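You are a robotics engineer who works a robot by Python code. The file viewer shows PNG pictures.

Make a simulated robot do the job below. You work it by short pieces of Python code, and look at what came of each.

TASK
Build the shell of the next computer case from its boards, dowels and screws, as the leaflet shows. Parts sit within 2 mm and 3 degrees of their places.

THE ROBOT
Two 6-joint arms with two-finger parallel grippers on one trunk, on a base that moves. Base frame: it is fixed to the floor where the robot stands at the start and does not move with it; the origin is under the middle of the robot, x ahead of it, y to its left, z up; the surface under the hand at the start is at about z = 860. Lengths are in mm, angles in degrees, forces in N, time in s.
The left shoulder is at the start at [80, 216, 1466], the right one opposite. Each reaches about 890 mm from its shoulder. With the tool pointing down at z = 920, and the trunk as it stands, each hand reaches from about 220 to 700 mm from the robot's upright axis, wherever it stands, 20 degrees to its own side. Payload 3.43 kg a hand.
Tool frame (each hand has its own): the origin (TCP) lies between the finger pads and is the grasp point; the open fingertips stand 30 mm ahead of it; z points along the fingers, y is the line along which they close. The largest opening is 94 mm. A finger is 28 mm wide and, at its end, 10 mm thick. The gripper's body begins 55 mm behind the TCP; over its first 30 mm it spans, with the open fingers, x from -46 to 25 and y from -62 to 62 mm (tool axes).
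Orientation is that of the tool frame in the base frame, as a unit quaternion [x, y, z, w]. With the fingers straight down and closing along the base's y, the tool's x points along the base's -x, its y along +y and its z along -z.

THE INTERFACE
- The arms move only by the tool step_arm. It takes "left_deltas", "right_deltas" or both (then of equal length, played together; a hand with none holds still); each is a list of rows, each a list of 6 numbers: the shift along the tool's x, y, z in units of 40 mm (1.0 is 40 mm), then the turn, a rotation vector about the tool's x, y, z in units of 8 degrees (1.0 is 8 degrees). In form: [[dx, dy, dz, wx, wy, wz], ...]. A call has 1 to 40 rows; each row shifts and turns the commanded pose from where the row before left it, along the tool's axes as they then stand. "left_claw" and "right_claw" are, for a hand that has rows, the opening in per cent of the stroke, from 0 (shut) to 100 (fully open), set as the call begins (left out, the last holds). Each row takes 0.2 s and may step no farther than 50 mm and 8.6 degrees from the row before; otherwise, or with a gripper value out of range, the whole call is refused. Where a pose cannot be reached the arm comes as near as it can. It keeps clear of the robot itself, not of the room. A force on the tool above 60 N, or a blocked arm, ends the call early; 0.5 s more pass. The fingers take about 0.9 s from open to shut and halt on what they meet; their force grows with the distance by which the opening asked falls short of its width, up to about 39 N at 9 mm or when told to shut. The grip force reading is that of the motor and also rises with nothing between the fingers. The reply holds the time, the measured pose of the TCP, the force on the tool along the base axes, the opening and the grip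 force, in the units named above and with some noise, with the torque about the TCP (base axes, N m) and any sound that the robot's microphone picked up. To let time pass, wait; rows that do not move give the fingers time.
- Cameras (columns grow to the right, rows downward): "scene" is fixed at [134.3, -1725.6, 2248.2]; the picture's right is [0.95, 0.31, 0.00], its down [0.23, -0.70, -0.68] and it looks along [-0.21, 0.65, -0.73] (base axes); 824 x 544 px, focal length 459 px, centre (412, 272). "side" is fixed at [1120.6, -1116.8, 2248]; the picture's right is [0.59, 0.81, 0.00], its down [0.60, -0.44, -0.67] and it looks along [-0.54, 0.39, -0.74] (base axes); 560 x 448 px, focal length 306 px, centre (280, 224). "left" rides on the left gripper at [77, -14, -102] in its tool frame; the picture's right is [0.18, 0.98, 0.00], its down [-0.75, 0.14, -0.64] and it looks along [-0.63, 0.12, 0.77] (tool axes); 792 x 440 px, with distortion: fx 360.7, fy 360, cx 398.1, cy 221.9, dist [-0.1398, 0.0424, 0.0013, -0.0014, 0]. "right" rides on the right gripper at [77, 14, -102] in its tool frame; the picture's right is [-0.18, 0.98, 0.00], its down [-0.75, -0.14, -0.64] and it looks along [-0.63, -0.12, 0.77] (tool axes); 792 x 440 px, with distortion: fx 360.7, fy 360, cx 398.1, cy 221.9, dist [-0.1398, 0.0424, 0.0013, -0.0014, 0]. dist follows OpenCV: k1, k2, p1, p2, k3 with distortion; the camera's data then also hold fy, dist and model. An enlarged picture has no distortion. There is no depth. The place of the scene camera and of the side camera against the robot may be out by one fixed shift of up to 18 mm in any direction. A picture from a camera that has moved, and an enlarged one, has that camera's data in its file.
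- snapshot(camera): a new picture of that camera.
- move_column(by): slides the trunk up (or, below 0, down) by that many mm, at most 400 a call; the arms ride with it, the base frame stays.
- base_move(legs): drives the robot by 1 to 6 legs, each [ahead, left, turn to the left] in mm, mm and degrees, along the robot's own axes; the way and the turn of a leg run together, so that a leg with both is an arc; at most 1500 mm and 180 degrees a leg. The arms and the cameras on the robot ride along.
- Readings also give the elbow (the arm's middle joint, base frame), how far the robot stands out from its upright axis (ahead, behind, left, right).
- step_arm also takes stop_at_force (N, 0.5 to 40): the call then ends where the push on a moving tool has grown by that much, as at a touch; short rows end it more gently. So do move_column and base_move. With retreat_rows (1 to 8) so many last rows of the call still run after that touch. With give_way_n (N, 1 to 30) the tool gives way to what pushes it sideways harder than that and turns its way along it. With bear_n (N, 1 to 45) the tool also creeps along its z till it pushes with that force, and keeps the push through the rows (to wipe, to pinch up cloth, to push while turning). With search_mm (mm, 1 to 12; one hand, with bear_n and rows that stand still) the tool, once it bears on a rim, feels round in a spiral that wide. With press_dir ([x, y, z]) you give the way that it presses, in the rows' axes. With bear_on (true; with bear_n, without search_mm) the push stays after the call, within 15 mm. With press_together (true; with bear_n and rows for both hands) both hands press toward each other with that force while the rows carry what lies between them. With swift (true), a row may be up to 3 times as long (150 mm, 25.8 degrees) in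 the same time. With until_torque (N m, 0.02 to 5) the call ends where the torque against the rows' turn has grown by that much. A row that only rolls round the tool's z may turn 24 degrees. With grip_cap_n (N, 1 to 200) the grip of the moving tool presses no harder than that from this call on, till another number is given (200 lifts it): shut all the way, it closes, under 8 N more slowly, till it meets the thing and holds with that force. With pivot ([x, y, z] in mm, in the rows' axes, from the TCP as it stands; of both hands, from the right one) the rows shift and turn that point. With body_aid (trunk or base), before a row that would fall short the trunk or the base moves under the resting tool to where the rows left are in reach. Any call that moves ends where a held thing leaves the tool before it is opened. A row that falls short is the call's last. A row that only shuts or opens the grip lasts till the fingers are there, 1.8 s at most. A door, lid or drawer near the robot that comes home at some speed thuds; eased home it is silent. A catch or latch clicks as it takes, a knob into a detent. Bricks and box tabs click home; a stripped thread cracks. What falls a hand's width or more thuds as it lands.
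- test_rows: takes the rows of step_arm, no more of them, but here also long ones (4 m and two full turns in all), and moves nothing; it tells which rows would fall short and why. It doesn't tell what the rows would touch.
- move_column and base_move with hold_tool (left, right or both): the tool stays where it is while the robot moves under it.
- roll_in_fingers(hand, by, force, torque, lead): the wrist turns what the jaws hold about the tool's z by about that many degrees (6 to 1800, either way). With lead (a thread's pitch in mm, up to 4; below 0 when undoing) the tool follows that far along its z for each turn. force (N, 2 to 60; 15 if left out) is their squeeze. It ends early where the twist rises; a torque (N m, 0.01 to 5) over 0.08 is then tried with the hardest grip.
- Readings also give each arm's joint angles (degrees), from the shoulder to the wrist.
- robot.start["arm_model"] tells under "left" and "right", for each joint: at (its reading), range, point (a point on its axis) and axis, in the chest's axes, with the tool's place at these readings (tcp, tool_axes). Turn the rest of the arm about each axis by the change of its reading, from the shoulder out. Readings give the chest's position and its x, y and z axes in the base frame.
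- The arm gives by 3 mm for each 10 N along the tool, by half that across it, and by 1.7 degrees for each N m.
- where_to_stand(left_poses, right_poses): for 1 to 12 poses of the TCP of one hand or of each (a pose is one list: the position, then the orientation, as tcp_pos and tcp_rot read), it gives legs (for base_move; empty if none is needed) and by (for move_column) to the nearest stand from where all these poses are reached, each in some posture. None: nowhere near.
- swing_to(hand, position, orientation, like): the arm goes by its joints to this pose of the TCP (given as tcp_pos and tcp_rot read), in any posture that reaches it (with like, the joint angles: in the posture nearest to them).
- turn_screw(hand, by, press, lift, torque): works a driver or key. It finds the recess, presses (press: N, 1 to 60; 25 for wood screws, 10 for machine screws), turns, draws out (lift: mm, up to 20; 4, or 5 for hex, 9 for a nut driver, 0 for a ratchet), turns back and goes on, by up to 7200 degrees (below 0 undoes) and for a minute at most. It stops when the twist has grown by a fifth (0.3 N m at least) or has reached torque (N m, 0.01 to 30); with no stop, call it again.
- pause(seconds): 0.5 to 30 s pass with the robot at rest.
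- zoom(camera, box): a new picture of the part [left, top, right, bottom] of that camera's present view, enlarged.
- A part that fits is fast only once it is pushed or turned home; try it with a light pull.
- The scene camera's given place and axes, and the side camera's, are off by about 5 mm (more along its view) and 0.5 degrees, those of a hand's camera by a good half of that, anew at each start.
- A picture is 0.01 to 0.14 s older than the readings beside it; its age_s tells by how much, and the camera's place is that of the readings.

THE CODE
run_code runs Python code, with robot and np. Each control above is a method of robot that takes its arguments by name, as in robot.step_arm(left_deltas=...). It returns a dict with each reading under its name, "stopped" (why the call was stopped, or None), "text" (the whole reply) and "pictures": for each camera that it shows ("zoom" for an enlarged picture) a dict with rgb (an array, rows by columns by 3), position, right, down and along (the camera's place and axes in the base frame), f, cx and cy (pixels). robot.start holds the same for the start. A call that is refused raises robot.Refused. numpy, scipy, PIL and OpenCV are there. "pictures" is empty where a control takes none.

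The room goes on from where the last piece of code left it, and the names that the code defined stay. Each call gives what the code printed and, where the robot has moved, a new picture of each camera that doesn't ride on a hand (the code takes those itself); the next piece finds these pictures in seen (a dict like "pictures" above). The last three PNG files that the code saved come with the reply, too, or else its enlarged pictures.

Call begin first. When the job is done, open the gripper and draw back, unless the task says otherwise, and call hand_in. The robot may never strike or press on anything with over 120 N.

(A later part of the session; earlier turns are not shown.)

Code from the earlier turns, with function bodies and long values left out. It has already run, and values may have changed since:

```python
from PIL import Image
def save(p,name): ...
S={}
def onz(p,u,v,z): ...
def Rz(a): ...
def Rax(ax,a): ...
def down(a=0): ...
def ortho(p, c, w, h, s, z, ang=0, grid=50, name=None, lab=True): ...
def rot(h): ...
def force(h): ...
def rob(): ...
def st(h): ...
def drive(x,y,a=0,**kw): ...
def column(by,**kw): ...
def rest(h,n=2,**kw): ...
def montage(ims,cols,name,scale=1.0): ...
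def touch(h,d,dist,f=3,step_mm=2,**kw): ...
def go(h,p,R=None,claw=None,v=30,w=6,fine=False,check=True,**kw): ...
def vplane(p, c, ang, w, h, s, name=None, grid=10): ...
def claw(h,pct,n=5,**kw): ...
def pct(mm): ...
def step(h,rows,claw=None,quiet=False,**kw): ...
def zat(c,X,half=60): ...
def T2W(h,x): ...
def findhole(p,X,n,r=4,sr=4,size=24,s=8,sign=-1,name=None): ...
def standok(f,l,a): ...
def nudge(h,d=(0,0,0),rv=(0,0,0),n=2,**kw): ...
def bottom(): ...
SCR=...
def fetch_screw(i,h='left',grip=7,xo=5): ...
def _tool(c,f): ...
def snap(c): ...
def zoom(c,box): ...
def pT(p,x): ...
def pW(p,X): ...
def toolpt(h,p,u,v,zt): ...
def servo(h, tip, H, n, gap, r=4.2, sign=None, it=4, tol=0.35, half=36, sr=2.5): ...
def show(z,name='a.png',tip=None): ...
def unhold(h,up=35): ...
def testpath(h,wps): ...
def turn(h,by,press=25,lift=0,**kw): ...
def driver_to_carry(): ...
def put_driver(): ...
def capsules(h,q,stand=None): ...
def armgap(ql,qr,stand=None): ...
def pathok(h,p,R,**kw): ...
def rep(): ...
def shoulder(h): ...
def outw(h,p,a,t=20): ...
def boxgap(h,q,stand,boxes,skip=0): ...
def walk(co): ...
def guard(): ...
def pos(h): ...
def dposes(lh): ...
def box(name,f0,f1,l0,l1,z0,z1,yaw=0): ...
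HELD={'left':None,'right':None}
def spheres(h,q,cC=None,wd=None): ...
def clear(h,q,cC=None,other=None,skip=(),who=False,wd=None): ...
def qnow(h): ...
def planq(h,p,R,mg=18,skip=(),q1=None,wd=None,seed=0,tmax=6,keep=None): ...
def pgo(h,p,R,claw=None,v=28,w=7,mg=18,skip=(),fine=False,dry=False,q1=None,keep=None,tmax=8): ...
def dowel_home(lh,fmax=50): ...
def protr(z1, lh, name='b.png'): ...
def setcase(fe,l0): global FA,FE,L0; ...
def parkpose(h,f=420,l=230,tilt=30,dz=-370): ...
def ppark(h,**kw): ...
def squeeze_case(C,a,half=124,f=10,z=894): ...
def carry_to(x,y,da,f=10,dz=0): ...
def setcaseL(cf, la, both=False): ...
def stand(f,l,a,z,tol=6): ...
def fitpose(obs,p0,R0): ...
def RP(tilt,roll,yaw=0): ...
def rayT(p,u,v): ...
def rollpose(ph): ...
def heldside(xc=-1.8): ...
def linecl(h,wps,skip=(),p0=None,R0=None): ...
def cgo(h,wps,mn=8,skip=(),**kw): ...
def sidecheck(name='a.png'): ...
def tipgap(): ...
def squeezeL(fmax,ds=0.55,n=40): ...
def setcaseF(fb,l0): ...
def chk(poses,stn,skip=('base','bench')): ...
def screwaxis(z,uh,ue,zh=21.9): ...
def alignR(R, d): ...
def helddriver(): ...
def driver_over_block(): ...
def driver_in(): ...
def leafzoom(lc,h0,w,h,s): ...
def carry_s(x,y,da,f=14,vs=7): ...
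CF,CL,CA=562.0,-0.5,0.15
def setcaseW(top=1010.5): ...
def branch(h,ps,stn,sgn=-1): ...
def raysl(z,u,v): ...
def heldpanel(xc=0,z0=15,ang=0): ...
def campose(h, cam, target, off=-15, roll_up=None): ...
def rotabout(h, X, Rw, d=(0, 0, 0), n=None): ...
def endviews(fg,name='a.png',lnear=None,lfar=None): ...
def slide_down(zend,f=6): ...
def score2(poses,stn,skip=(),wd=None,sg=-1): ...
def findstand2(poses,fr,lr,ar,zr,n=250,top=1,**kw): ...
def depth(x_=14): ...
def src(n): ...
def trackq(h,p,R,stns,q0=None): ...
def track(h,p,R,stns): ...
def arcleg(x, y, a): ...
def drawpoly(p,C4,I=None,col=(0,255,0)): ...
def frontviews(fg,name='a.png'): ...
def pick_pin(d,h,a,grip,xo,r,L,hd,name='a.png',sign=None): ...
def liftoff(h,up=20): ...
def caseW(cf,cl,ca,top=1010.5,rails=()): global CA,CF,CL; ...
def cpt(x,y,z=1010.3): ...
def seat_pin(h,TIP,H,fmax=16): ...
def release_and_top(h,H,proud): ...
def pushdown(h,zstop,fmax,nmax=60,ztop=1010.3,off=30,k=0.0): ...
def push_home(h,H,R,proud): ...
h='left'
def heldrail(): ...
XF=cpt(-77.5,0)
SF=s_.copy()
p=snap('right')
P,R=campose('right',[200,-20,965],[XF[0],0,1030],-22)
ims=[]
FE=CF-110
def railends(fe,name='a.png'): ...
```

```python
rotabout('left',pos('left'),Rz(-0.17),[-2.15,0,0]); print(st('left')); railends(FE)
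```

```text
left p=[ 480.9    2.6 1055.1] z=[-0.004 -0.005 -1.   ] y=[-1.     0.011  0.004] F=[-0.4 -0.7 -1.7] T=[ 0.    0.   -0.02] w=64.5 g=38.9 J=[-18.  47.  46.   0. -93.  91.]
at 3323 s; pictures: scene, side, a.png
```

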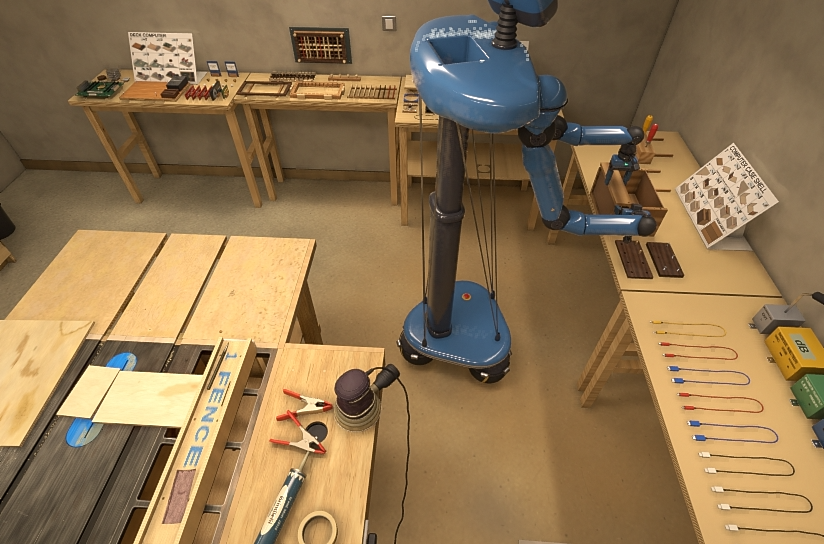

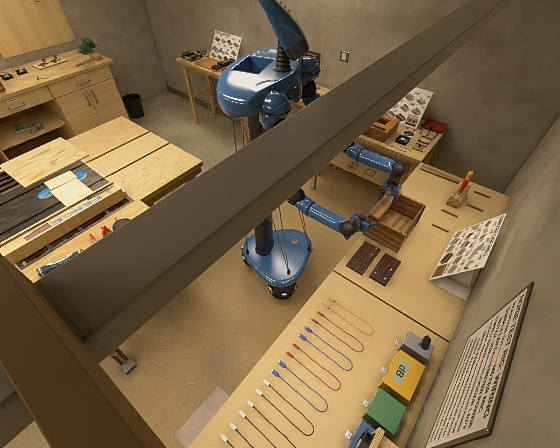

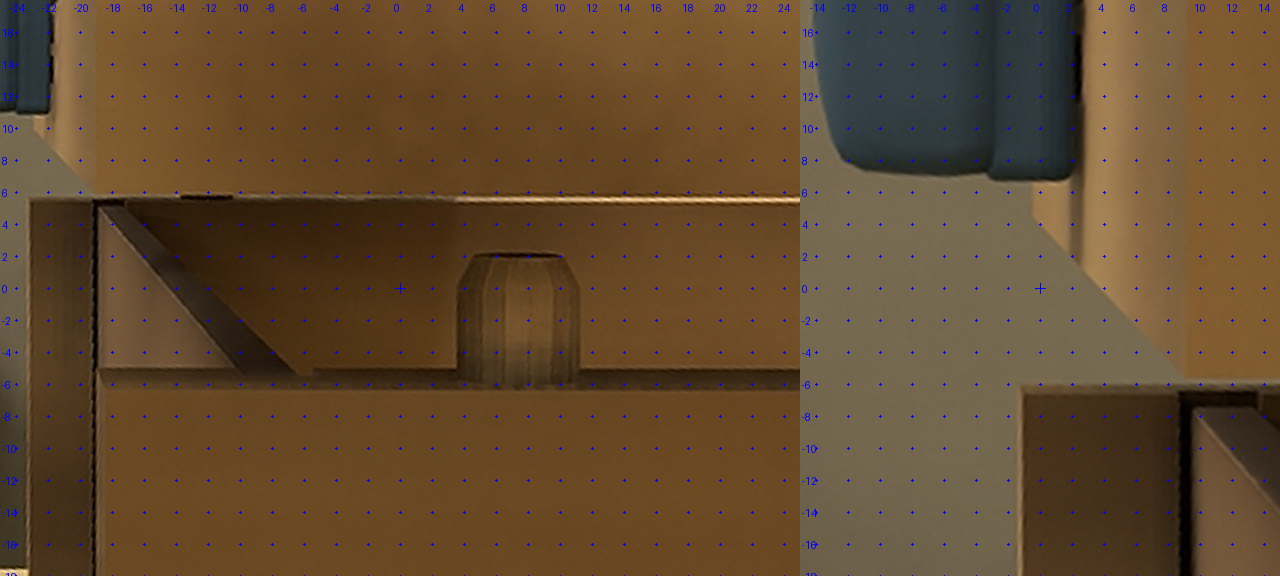

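```python
rotabout('left',pos('left'),Rax([1,0,0],0.2)@Rz(0.2),[-0.35,0,-1.5]); print(st('left')); railends(FE,'b.png')
pgo('right',*campose('right',[200,-20,1025],[FE,0,1018],-22),claw=pct(12)); rest('right',2)
def railfront(fe,name='a.png'):
    ims=[]
    for s in (1,-1):
        c=cpt(0,s*147,1018); c[0]=fe; z=zat('right',c,34); ims.append(vplane(z,c,0,36,36,16,grid=2))
    montage(ims,2,name)
railfront(FE-1.3)
```

```text
left p=[ 479.7    3.2 1053.3] z=[-0.004 -0.005 -1.   ] y=[-1.     0.009  0.004] F=[ 0.3 -0.6 -1.8] T=[-0.03  0.02 -0.01] w=64.5 g=39.5 J=[-18.  46.  47.   0. -93.  91.]
  right via1 28 rows, tcp box [ 325. -225.  939.] [ 467.  -25. 1066.]
at 3331 s; pictures: scene, side, b.png, a.png
```

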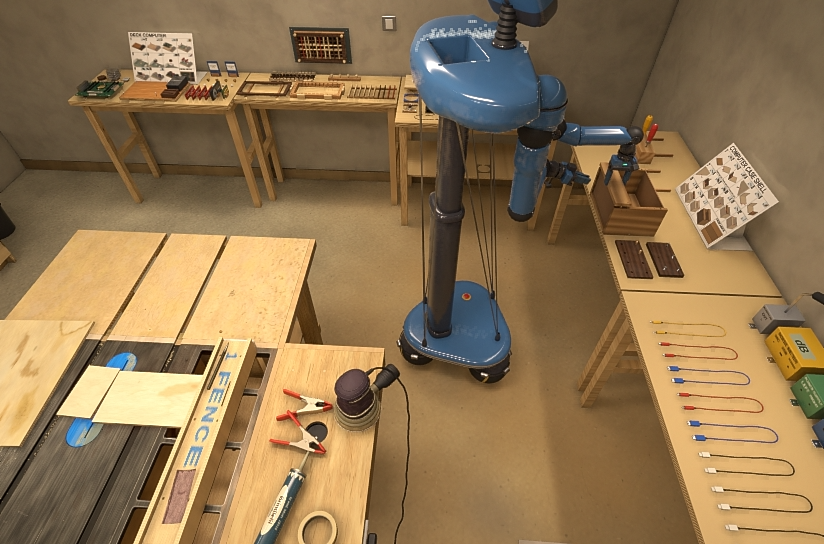

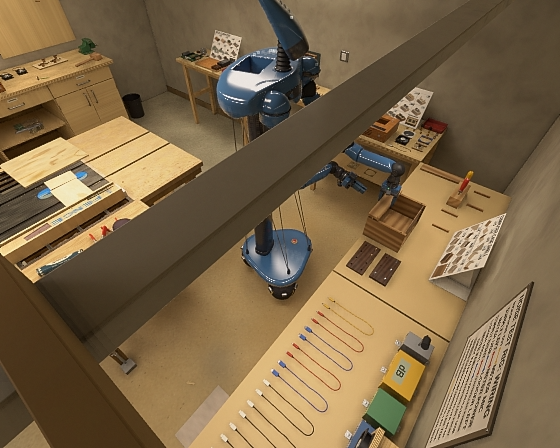

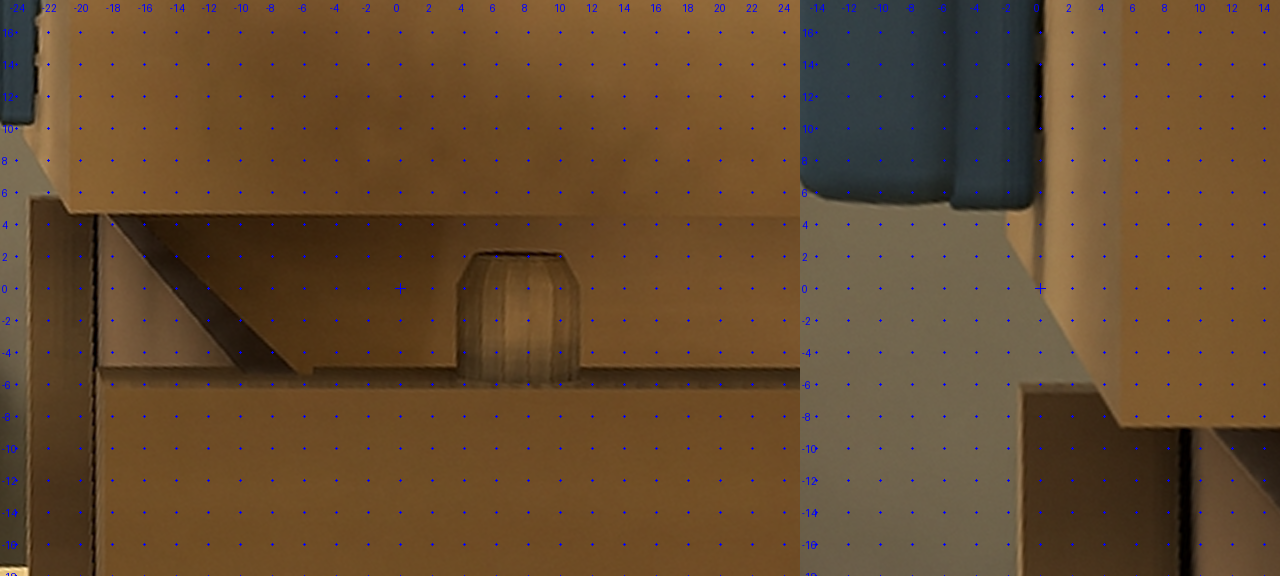

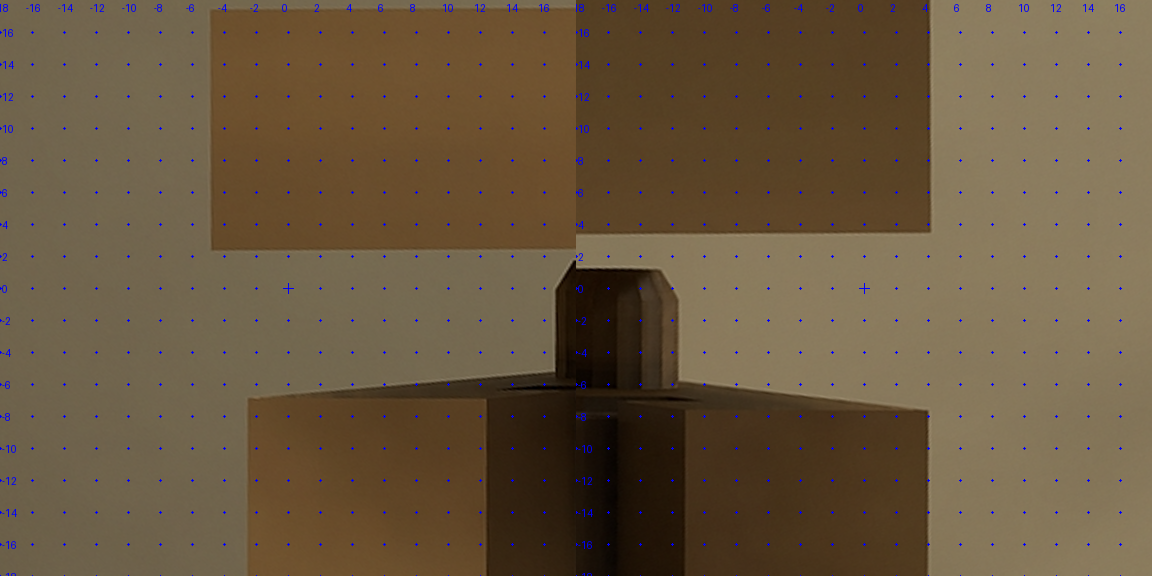

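```python
rotabout('left',pos('left')-[0,0,30],Rax([1,0,0],0.25)@Rz(0.2),[1.2,-1.2,0]); print(st('left')); railfront(FE-1.3)
```

```text
left p=[ 480.2    0.8 1053.2] z=[-0.003  0.    -1.   ] y=[-1.     0.001  0.003] F=[ 0.6 -0.2 -2.1] T=[ 0.01  0.01 -0.01] w=64.5 g=39.2 J=[-18.  47.  46.  -0. -93.  92.]
at 3332 s; pictures: scene, side, a.png
```

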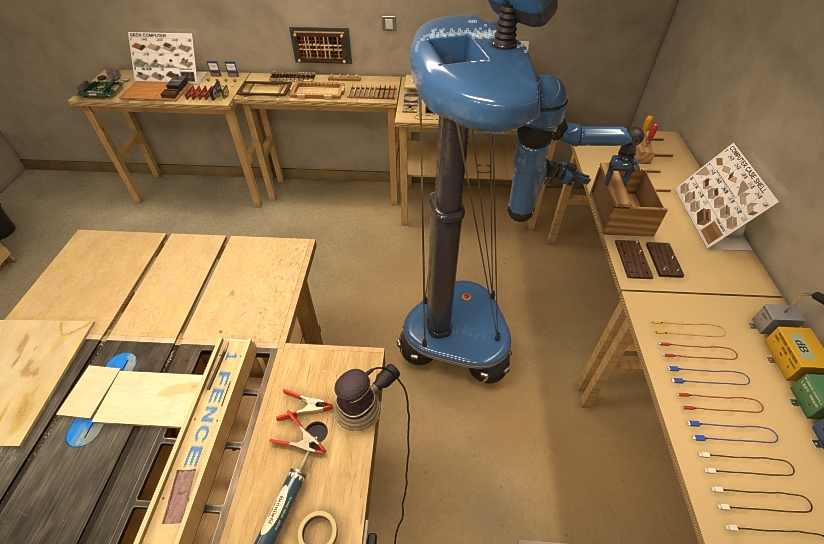

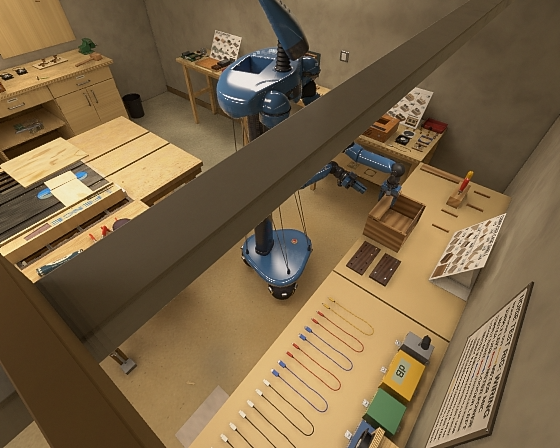

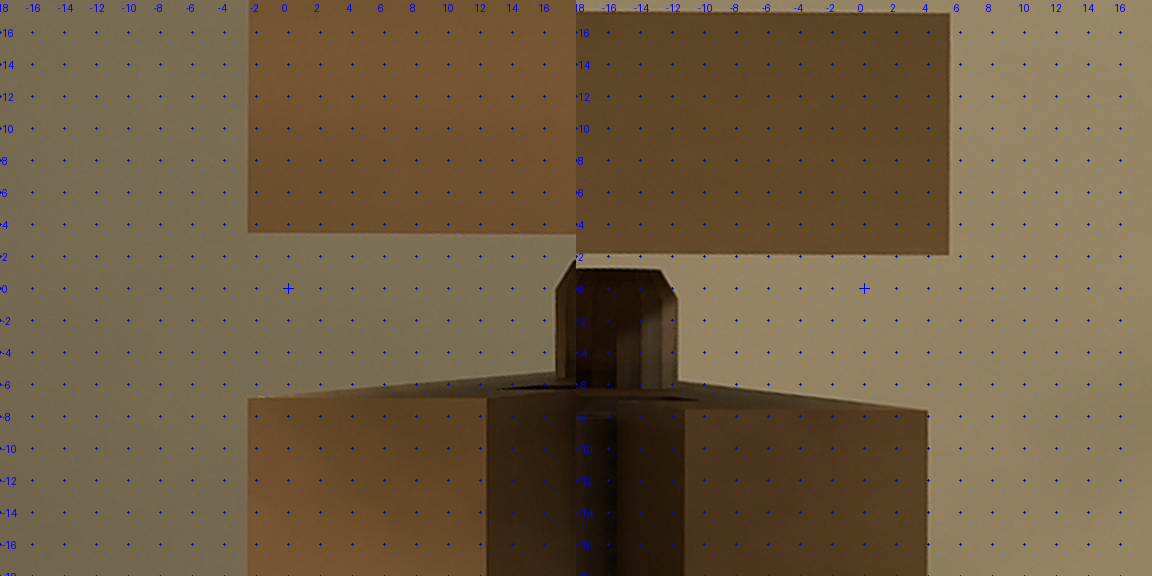

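```python
r=touch('left',[0.05,0.08,-1],7,f=6,step_mm=0.6); rest('left',2); print(st('left')); railfront(FE-1.3)
```

```text
left p=[ 481.3    1.4 1048.1] z=[-0.006  0.001 -1.   ] y=[-1.     0.005  0.006] F=[-0.8 -0.2  2.1] T=[-0.03 -0.   -0.05] w=64.5 g=39.1 J=[-18.  47.  44.   0. -92.  92.]
at 3335 s; pictures: scene, side, a.png
```

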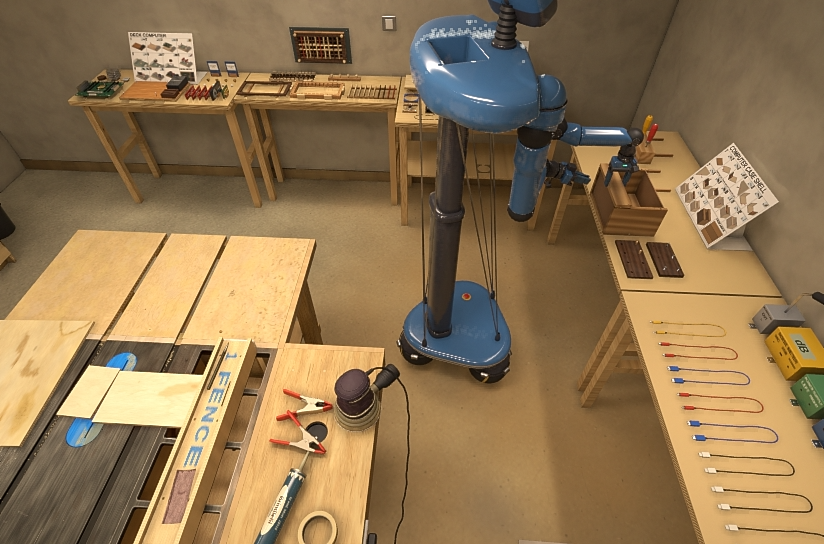

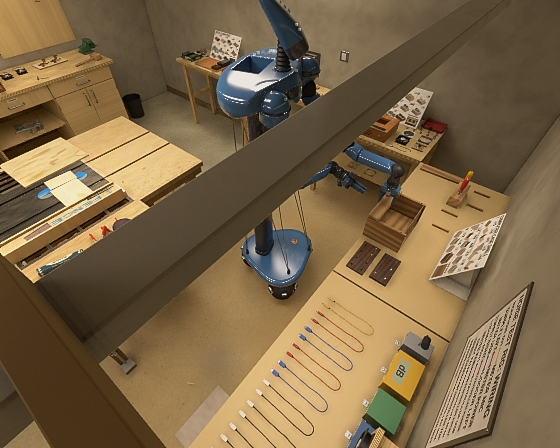

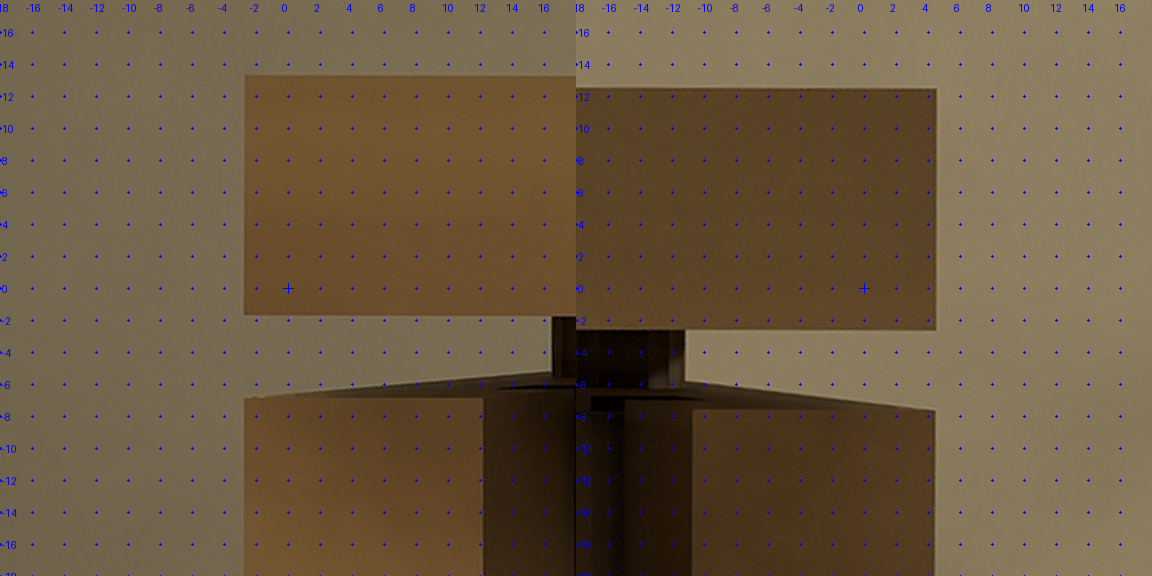

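```python
r=pushdown('left',1042,27,nmax=30,ztop=1010.3,off=32.7); railfront(FE-1.3)
```

```text
4.9:5 4.7:6 4.6:6 4.3:8 4.4:10 4.0:11 3.7:15 3.7:14 3.3:16 1.9:17 1.5:19 2.6:20 2.6:21 2.2:22 0.0:23 0.0:24 0.0:24 -0.3:25 -0.3:25 -0.4:27 -0.4:27
left p=[ 481.2    1.6 1042.6] z=[-0.001  0.002 -1.   ] y=[-1.     0.005  0.001] F=[-1.9  4.5 27.1] T=[ 0.01  0.33 -0.11] w=64.5 g=38.9 J=[-18.  48.  41.  -0. -89.  92.]
at 3346 s; pictures: scene, side, a.png
```

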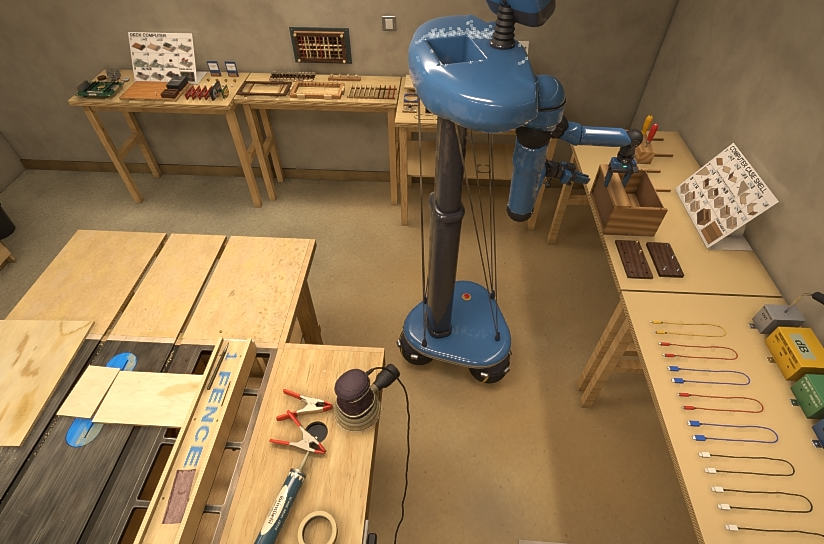

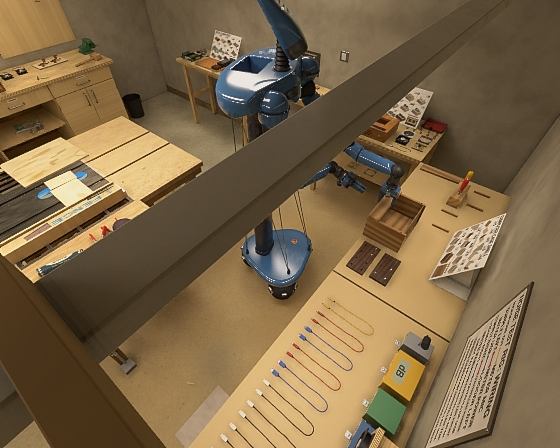

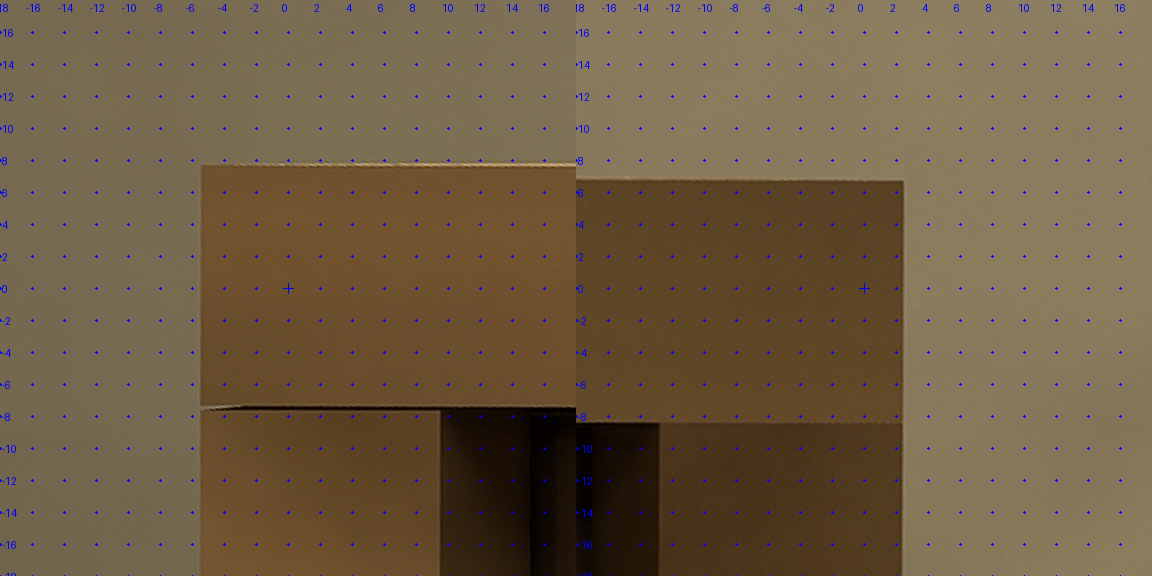

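```python
r=pushdown('left',1040,35,nmax=12,ztop=1010.3,off=32.7); railfront(FE-1.3,'b.png')
def unload(h,fz=1.0,n=20):
    for i in range(n):
        F=force(h)
        if F[2]<fz+1.5: break
        lat=np.array([F[0],F[1],0.]); d=np.array([0,0,min(3,0.3*(F[2]-fz))])+0.08*lat*(np.linalg.norm(lat)>3)
        step(h,[[float(x) for x in list(rot(h).T@d/40)+[0,0,0]]]+[[0]*6])
    print(st(h))
unload('left',fz=3)
claw('left',pct(72),3); claw('left',pct(90),2); HELD['left']=None
go('left',pos('left')+[0,0,45],v=10); railfront(FE-1.3,'a.png')
```

```text
1.0:28 0.9:31 0.9:31 0.8:32 0.7:32 0.8:33 0.6:34 0.6:34 -0.8:33 -0.8:34 -0.9:34 -4.2:32
left p=[ 479.2    1.2 1038.8] z=[ 0.002  0.004 -1.   ] y=[-1.     0.005 -0.002] F=[-2.6  0.7 32.3] T=[ 0.05  0.31 -0.1 ] w=64.6 g=39.0 J=[-18.  48.  40.  -0. -88.  91.]
left p=[ 479.2    1.3 1038.7] z=[ 0.002  0.004 -1.   ] y=[-1.     0.005 -0.002] F=[-0.5 -1.6  3.1] T=[ 0.03 -0.26 -0.08] w=64.6 g=39.1 J=[-18.  47.  43.  -0. -90.  92.]
at 3360 s; pictures: scene, side, b.png, a.png
```

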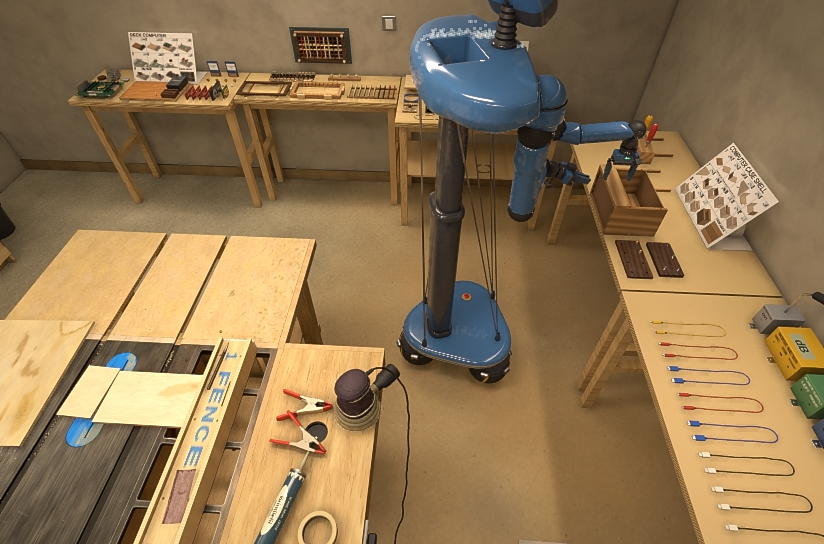

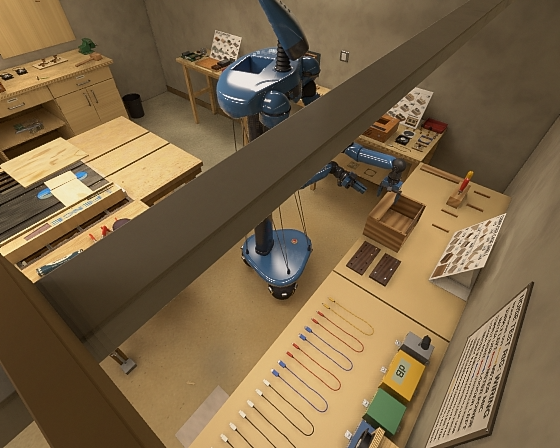

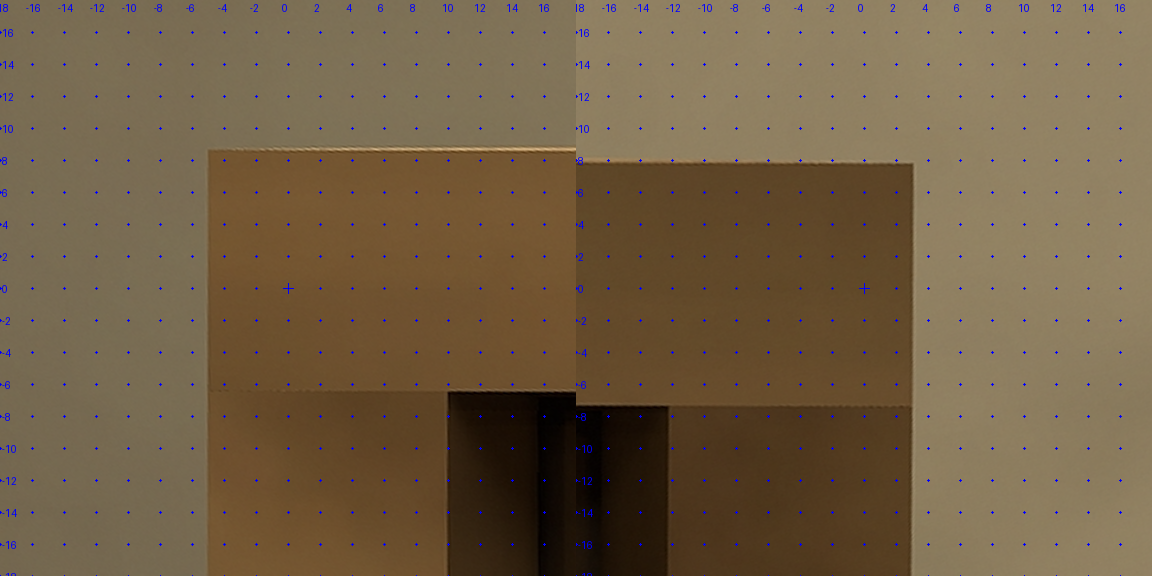

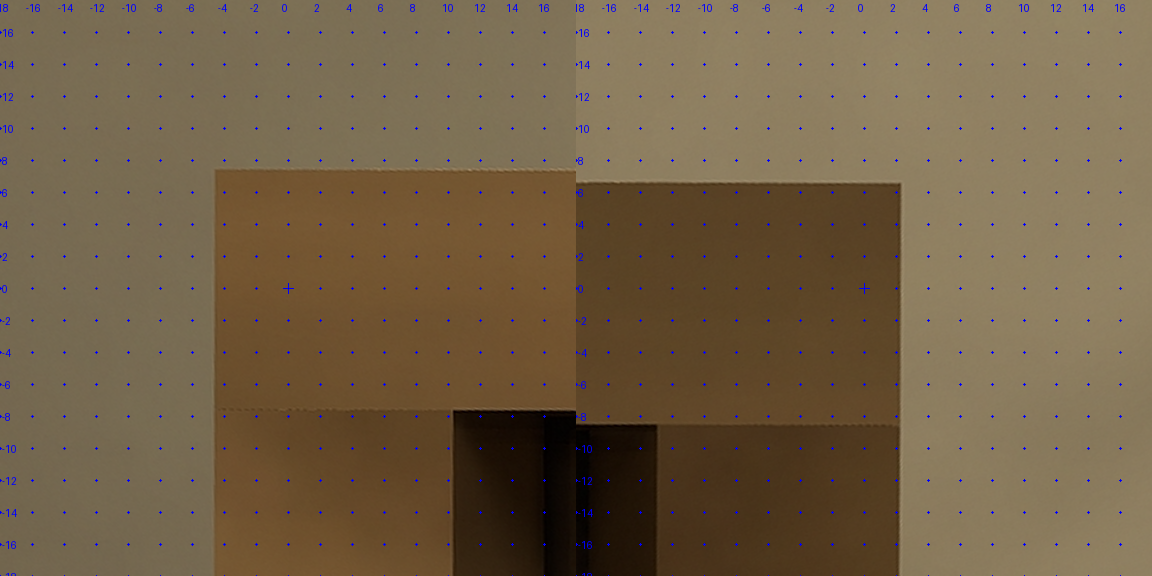

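```python
caseW(CF-1,CL+1.5,CA,top=1010.5,rails=(-1,))
ppark('left',claw=pct(36))
h='right'; Rp=RP(15,0,0)
tipP=np.array([CF-99.5-12,CL,925]); P=tipP-Rp[:,2]*30
print(linecl(h,[(P,Rp),(P+[50,0,0],Rp)],skip=('pfront','base')))
claw(h,0,3); pgo(h,P,Rp,mg=8,fine=True)
r=touch(h,[1,0,0],18,f=2.5,step_mm=1.0); print(st(h))
if r['stopped']:
    r=touch(h,[1,0,0],36,f=14,step_mm=1.5); print(st(h))
go(h,pos(h)-[50,0,0],v=10)
pgo('right',*campose('right',[250,-20,1200],[CF,0,1010],-18),claw=pct(70)); rest(h,2)
p=snap(h); save(p,'a.png'); ortho(p,[CF+35,0,0],360,280,3,1010.3,name='b.png',grid=10)
```

```text
left via3 21 rows, tcp box [ 193.    1. 1082.] [ 483.  211. 1132.]
[(26, 'body', -99), (1000000000, '', -99)]
Traceback (most recent call last):
  File "code323", line 6, in <module>
    claw(h,0,3); pgo(h,P,Rp,mg=8,fine=True)
                 ~~~^^^^^^^^^^^^^^^^^^^^^^^
  File "code152", line 77, in pgo
    P_,kind=planq(h,p,R,mg,skip,q1,wd,keep=keep,tmax=tmax); c,C=chest()
            ~~~~~^^^^^^^^^^^^^^^^^^^^^^^^^^^^^^^^^^^^^^^^^
Stop: right cannot reach [417.   2. 933.] []
at 3366 s; pictures: scene, side
```

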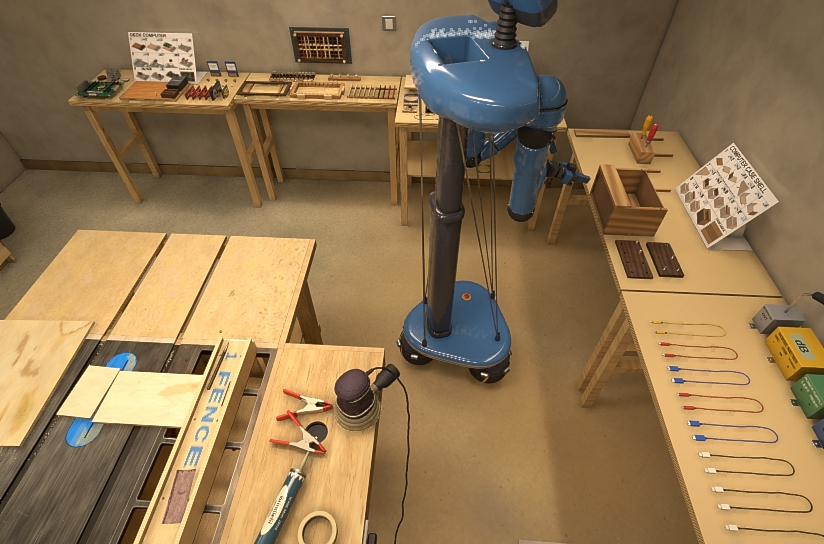

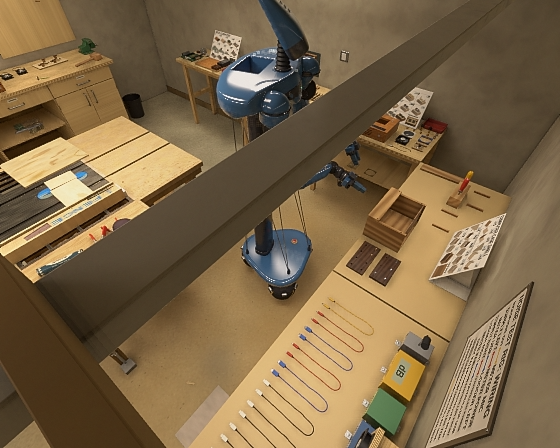

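```python
column(-110); print(pos('left'),pos('right'))
print(linecl(h,[(P,Rp),(P+[50,0,0],Rp)],skip=('pfront','base')))
pgo(h,P,Rp,mg=8,fine=True)
r=touch(h,[1,0,0],20,f=2.5,step_mm=1.0); print(st(h))
if r['stopped']:
    r=touch(h,[1,0,0],36,f=14,step_mm=1.5); print(st(h))
go(h,pos(h)-[60,0,0],v=10)
column(110)
pgo('right',*campose('right',[250,-20,1170],[CF,0,1010],-22),claw=pct(70)); rest(h,2)
p=snap(h); save(p,'a.png'); ortho(p,[CF+35,0,0],360,280,3,1010.3,name='b.png',grid=10)
```

```text
col None  1392.3
[ 194.208  128.542 1022.5  ] [324.177 -25.088 958.6  ]
[(26, 'body', 48), (34, 'railF', 56)]
  >> stopped in row 11 (right hand): touch
right p=[424.1   0.7 933.3] z=[ 0.967  0.002 -0.254] y=[-0.002  1.    -0.001] F=[ 0.   0.1 -0.1] T=[-0.02 -0.01 -0.01] w=0.0 g=30.3 J=[-43.  18.  65. -77. -59.  89.]
  >> stopped in row 23 (right hand): touch
right p=[456.8   2.1 931.7] z=[ 0.967  0.003 -0.253] y=[-0.003  1.     0.001] F=[ 0.1  0.3 -0.7] T=[-0.04  0.05 -0.02] w=0.0 g=30.7 J=[-40.  22.  60. -78. -55.  90.]
col None  1501.4
  right via3 8 rows, tcp box [ 380.  -27. 1042.] [ 398.    1. 1153.]
at 3385 s; pictures: scene, side, a.png, b.png
```

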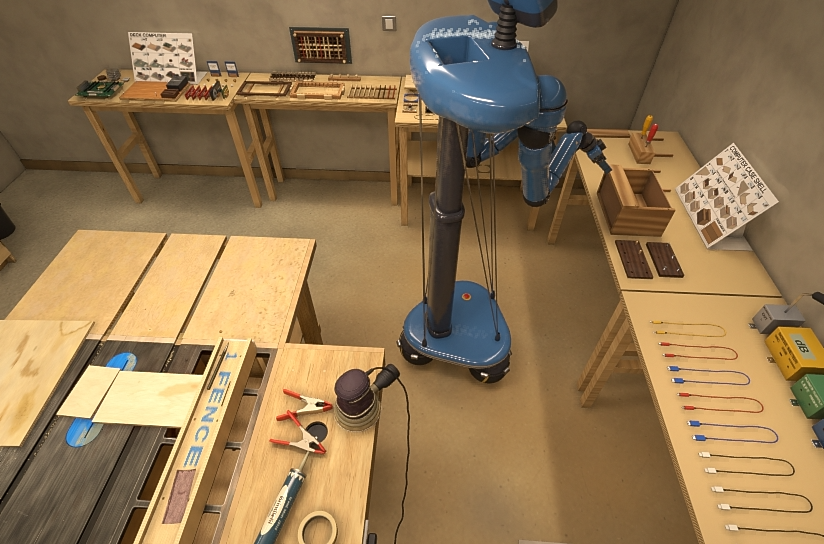

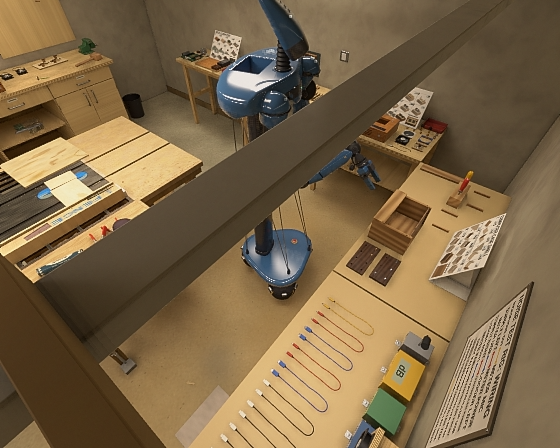

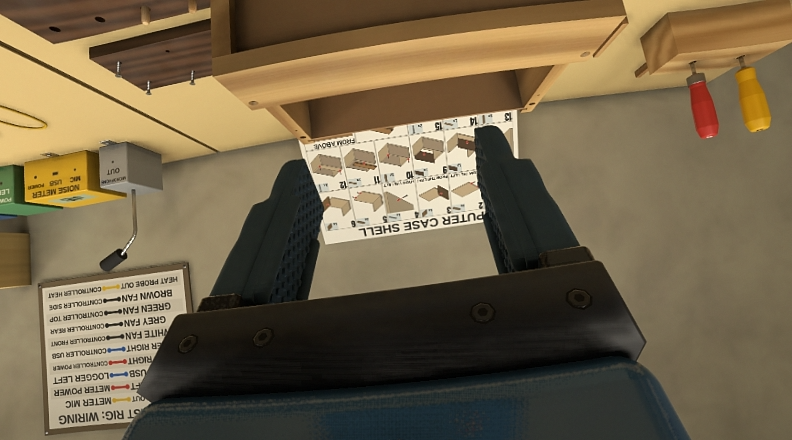

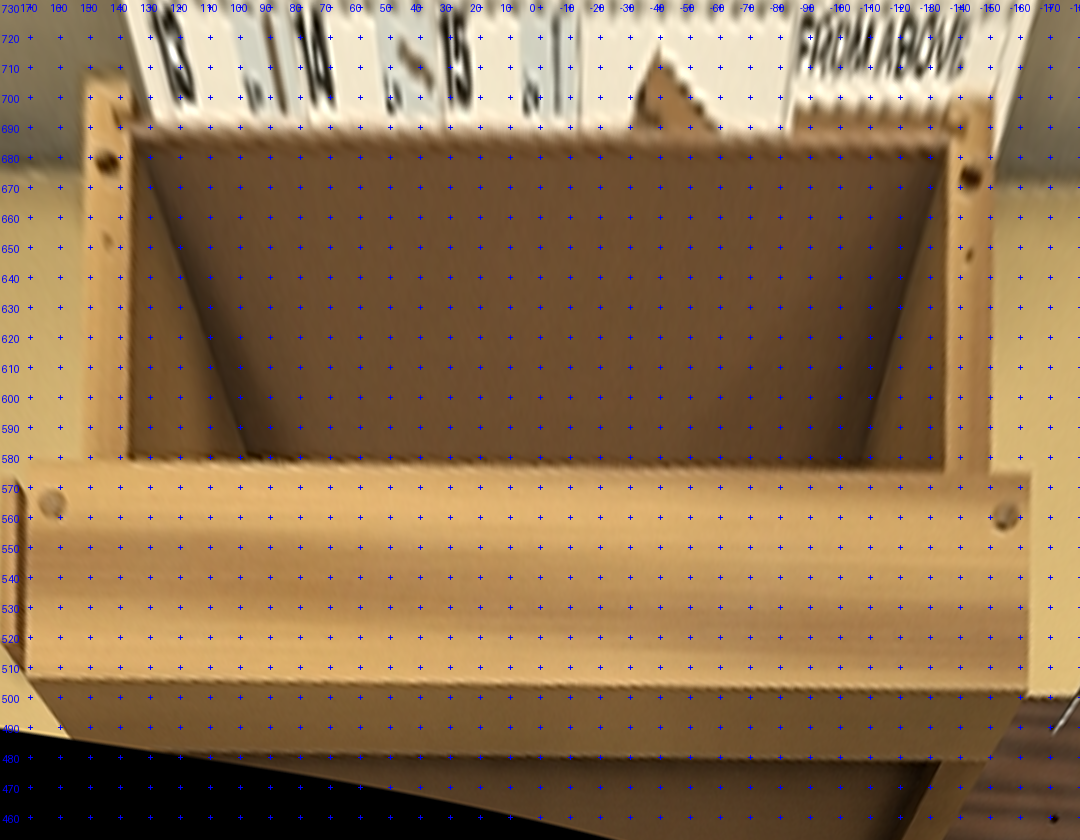

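```python
caseW(590.8,1.0,-0.55,top=1010.5,rails=(-1,))
ppark('right',claw=pct(36))
SP=np.array([120,-110,5,1465.])
print(standok(*SP[:3]))
stand(*SP); h='right'
TIP,z=pick_pin(SCR[2],'right',0,7,4,3.85,35,(35,0.5)); print(TIP)
```

```text
True
drive None  [ 119.4 -107.5    5.8]
col None  1464.5
  clearance [(118, 'body', 10)]
pin seen [ 634.  -368.8  896.2] 3.92
right p=[ 637.7 -368.7  919.6] z=[ 0.008 -0.003 -1.   ] y=[-0.002  1.    -0.003] F=[-0.1 -0.3  0.4] T=[ 0.02 -0.01  0.02] w=6.1 g=38.4 J=[ 13.  10.  89.  -0. -98.  -8.] [ 3.84 -0.09 23.37]
[ 3.844  0.    58.372]
at 3404 s; pictures: scene, side, a.png
```

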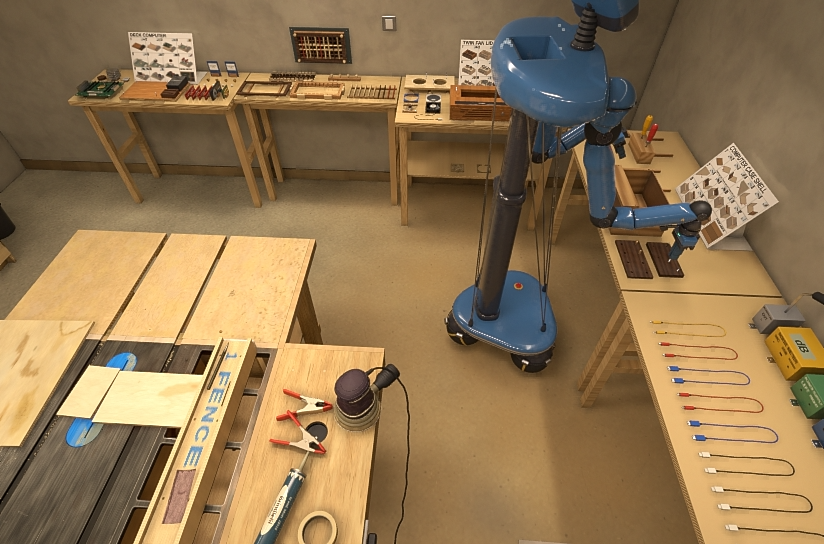

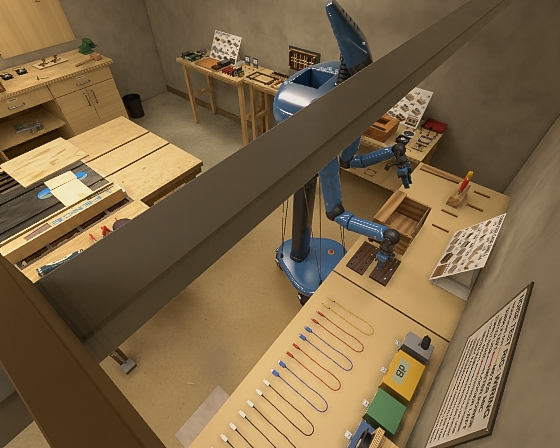

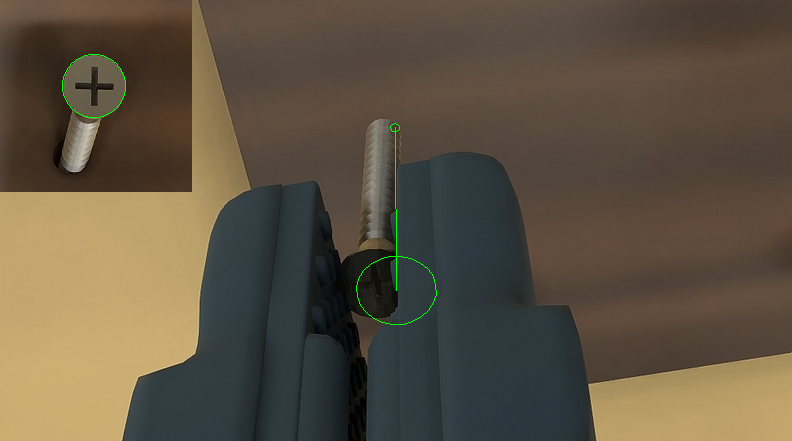

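```python
def screwaxis2(h,z,uh,ue,zh):
    a=toolpt(h,z,*uh,zh); b=toolpt(h,z,*ue,zh+31); d=(b-a)/np.linalg.norm(b-a); print(a.round(2),b.round(2),d.round(3)); return a,d
a_s,d_s=screwaxis2(h,z,(378,284),(384,135),23.4); TIP=a_s+35*d_s
SB=cpt(-58.5,-142.5,1025.3); SA=cpt(-58.5,142.5,1025.3); print(SB,SA)
def stand_for(h,X,zs,a=0,fr=(-260,120),lr=None,ar=(-15,25),n=120,**kw):
    poses=[(h,X+[0,0,zz],down(a)) for zz in zs]
    lr=lr or (X[1]+(-100 if h=='right' else -400),min(410,X[1]+(400 if h=='right' else 100)))
    return findstand2(poses,fr,lr,ar,(1480,1503),n=n,skip=('sideA','sideB','pfront','pback','railF','railB'),wd=36)
s_=stand_for(h,SB,(85,40))
pgo(h,*parkpose(h)); stand(*s_)
R=alignR(down(0),d_s)
pgo(h,SB+[0,0,26]-R@TIP,R,mg=8,fine=True); rest(h,2)
z,ok=servo(h,TIP,SB,[0,0,1],16,r=4.2,sr=5,it=5); show(z,'a.png',TIP); print(st(h))
```

```text
[ 3.79 -0.47 23.4 ] [ 4.25  0.12 54.4 ] [0.015 0.019 1.   ]
[ 530.935 -140.932 1025.3  ] [ 533.671  144.055 1025.3  ]
17.0 [-131.  154.  -10. 1503.]
      ([-4, 52, 46, 0, -98, -6], 160, 'trays')
      ([-4, 52, 37, 0, -89, -6], 117, 'trays')
col None  1502.4
drive None  [-128.7  160.8   -9.8]
   servo [-0.36 -0.14 -9.22] 4.2
   servo [-0.24 -0.61 -4.27] 2.75
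   hole not found
right p=[ 533.9 -140.1 1103.7] z=[ 0.016 -0.018 -1.   ] y=[ 0.     1.    -0.018] F=[-0.1  0.   0. ] T=[-0.01 -0.05 -0.03] w=6.1 g=39.2 J=[ -4.  50.  50.  -1. -98.  -6.]
at 3418 s; pictures: scene, side, a.png
```

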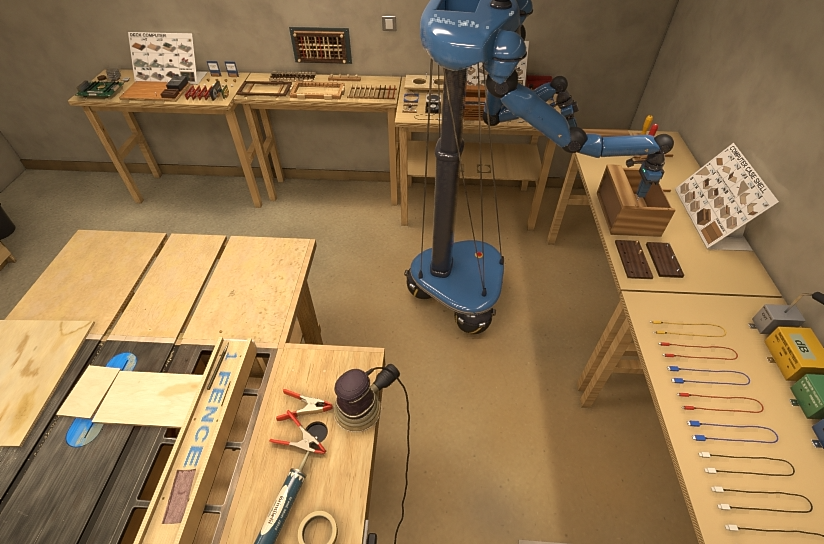

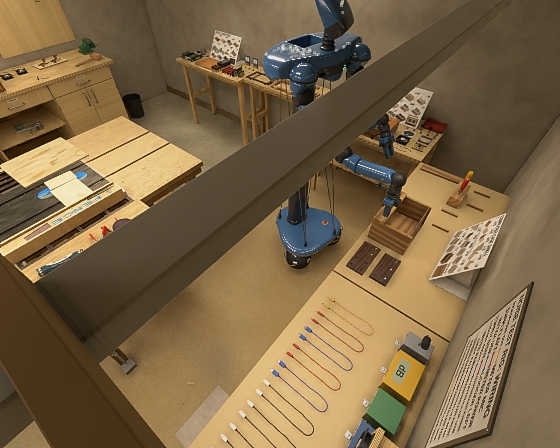

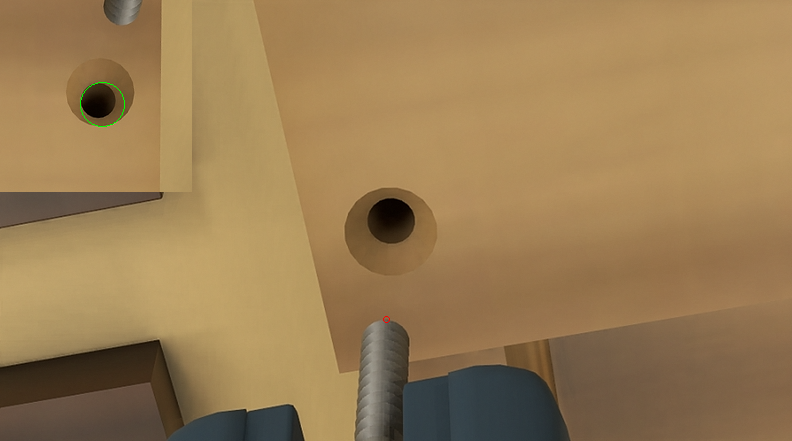

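```python
Xc=onz(z,391,231,1025.3); print(Xc, findhole(z,SB-[0,0,2.2],[0,0,1],r=2.2,sr=3)[:2])
z,ok=servo(h,TIP,SB-[0,0,2.2],[0,0,1],15,r=2.2,sr=3,it=4,sign=-1,tol=0.45); show(z,'a.png',TIP)
if ok:
    r=touch(h,[0,0,-1],36,f=4,step_mm=1.2); rest(h,1); print(st(h),'depth',round(1025.3-T2W(h,TIP)[2],1))
    z=zat(h,SB+[0,0,6],45); show(z,'b.png',TIP)
```

```text
[ 531.406 -141.334 1025.3  ] (array([ 531.343, -141.364, 1023.1  ]), np.float64(2.181005468931965))
   servo [ 1.21 -0.21 -7.47] 2.18
   servo [ 1.11 -0.31 -3.21] 2.2
   servo [-1.07  0.01  1.18] 2.17
   servo [-0.29  0.1   0.13] 2.18
  >> stopped in row 30 (right hand): touch
right p=[ 534.8 -140.2 1066. ] z=[ 0.015 -0.024 -1.   ] y=[ 0.002  1.    -0.024] F=[-1.9 -0.   1. ] T=[-0.01  0.05 -0.01] w=6.1 g=39.1 J=[ -4.  51.  41.  -1. -90.  -6.] depth 17.7
at 3428 s; pictures: scene, side, a.png, b.png
```

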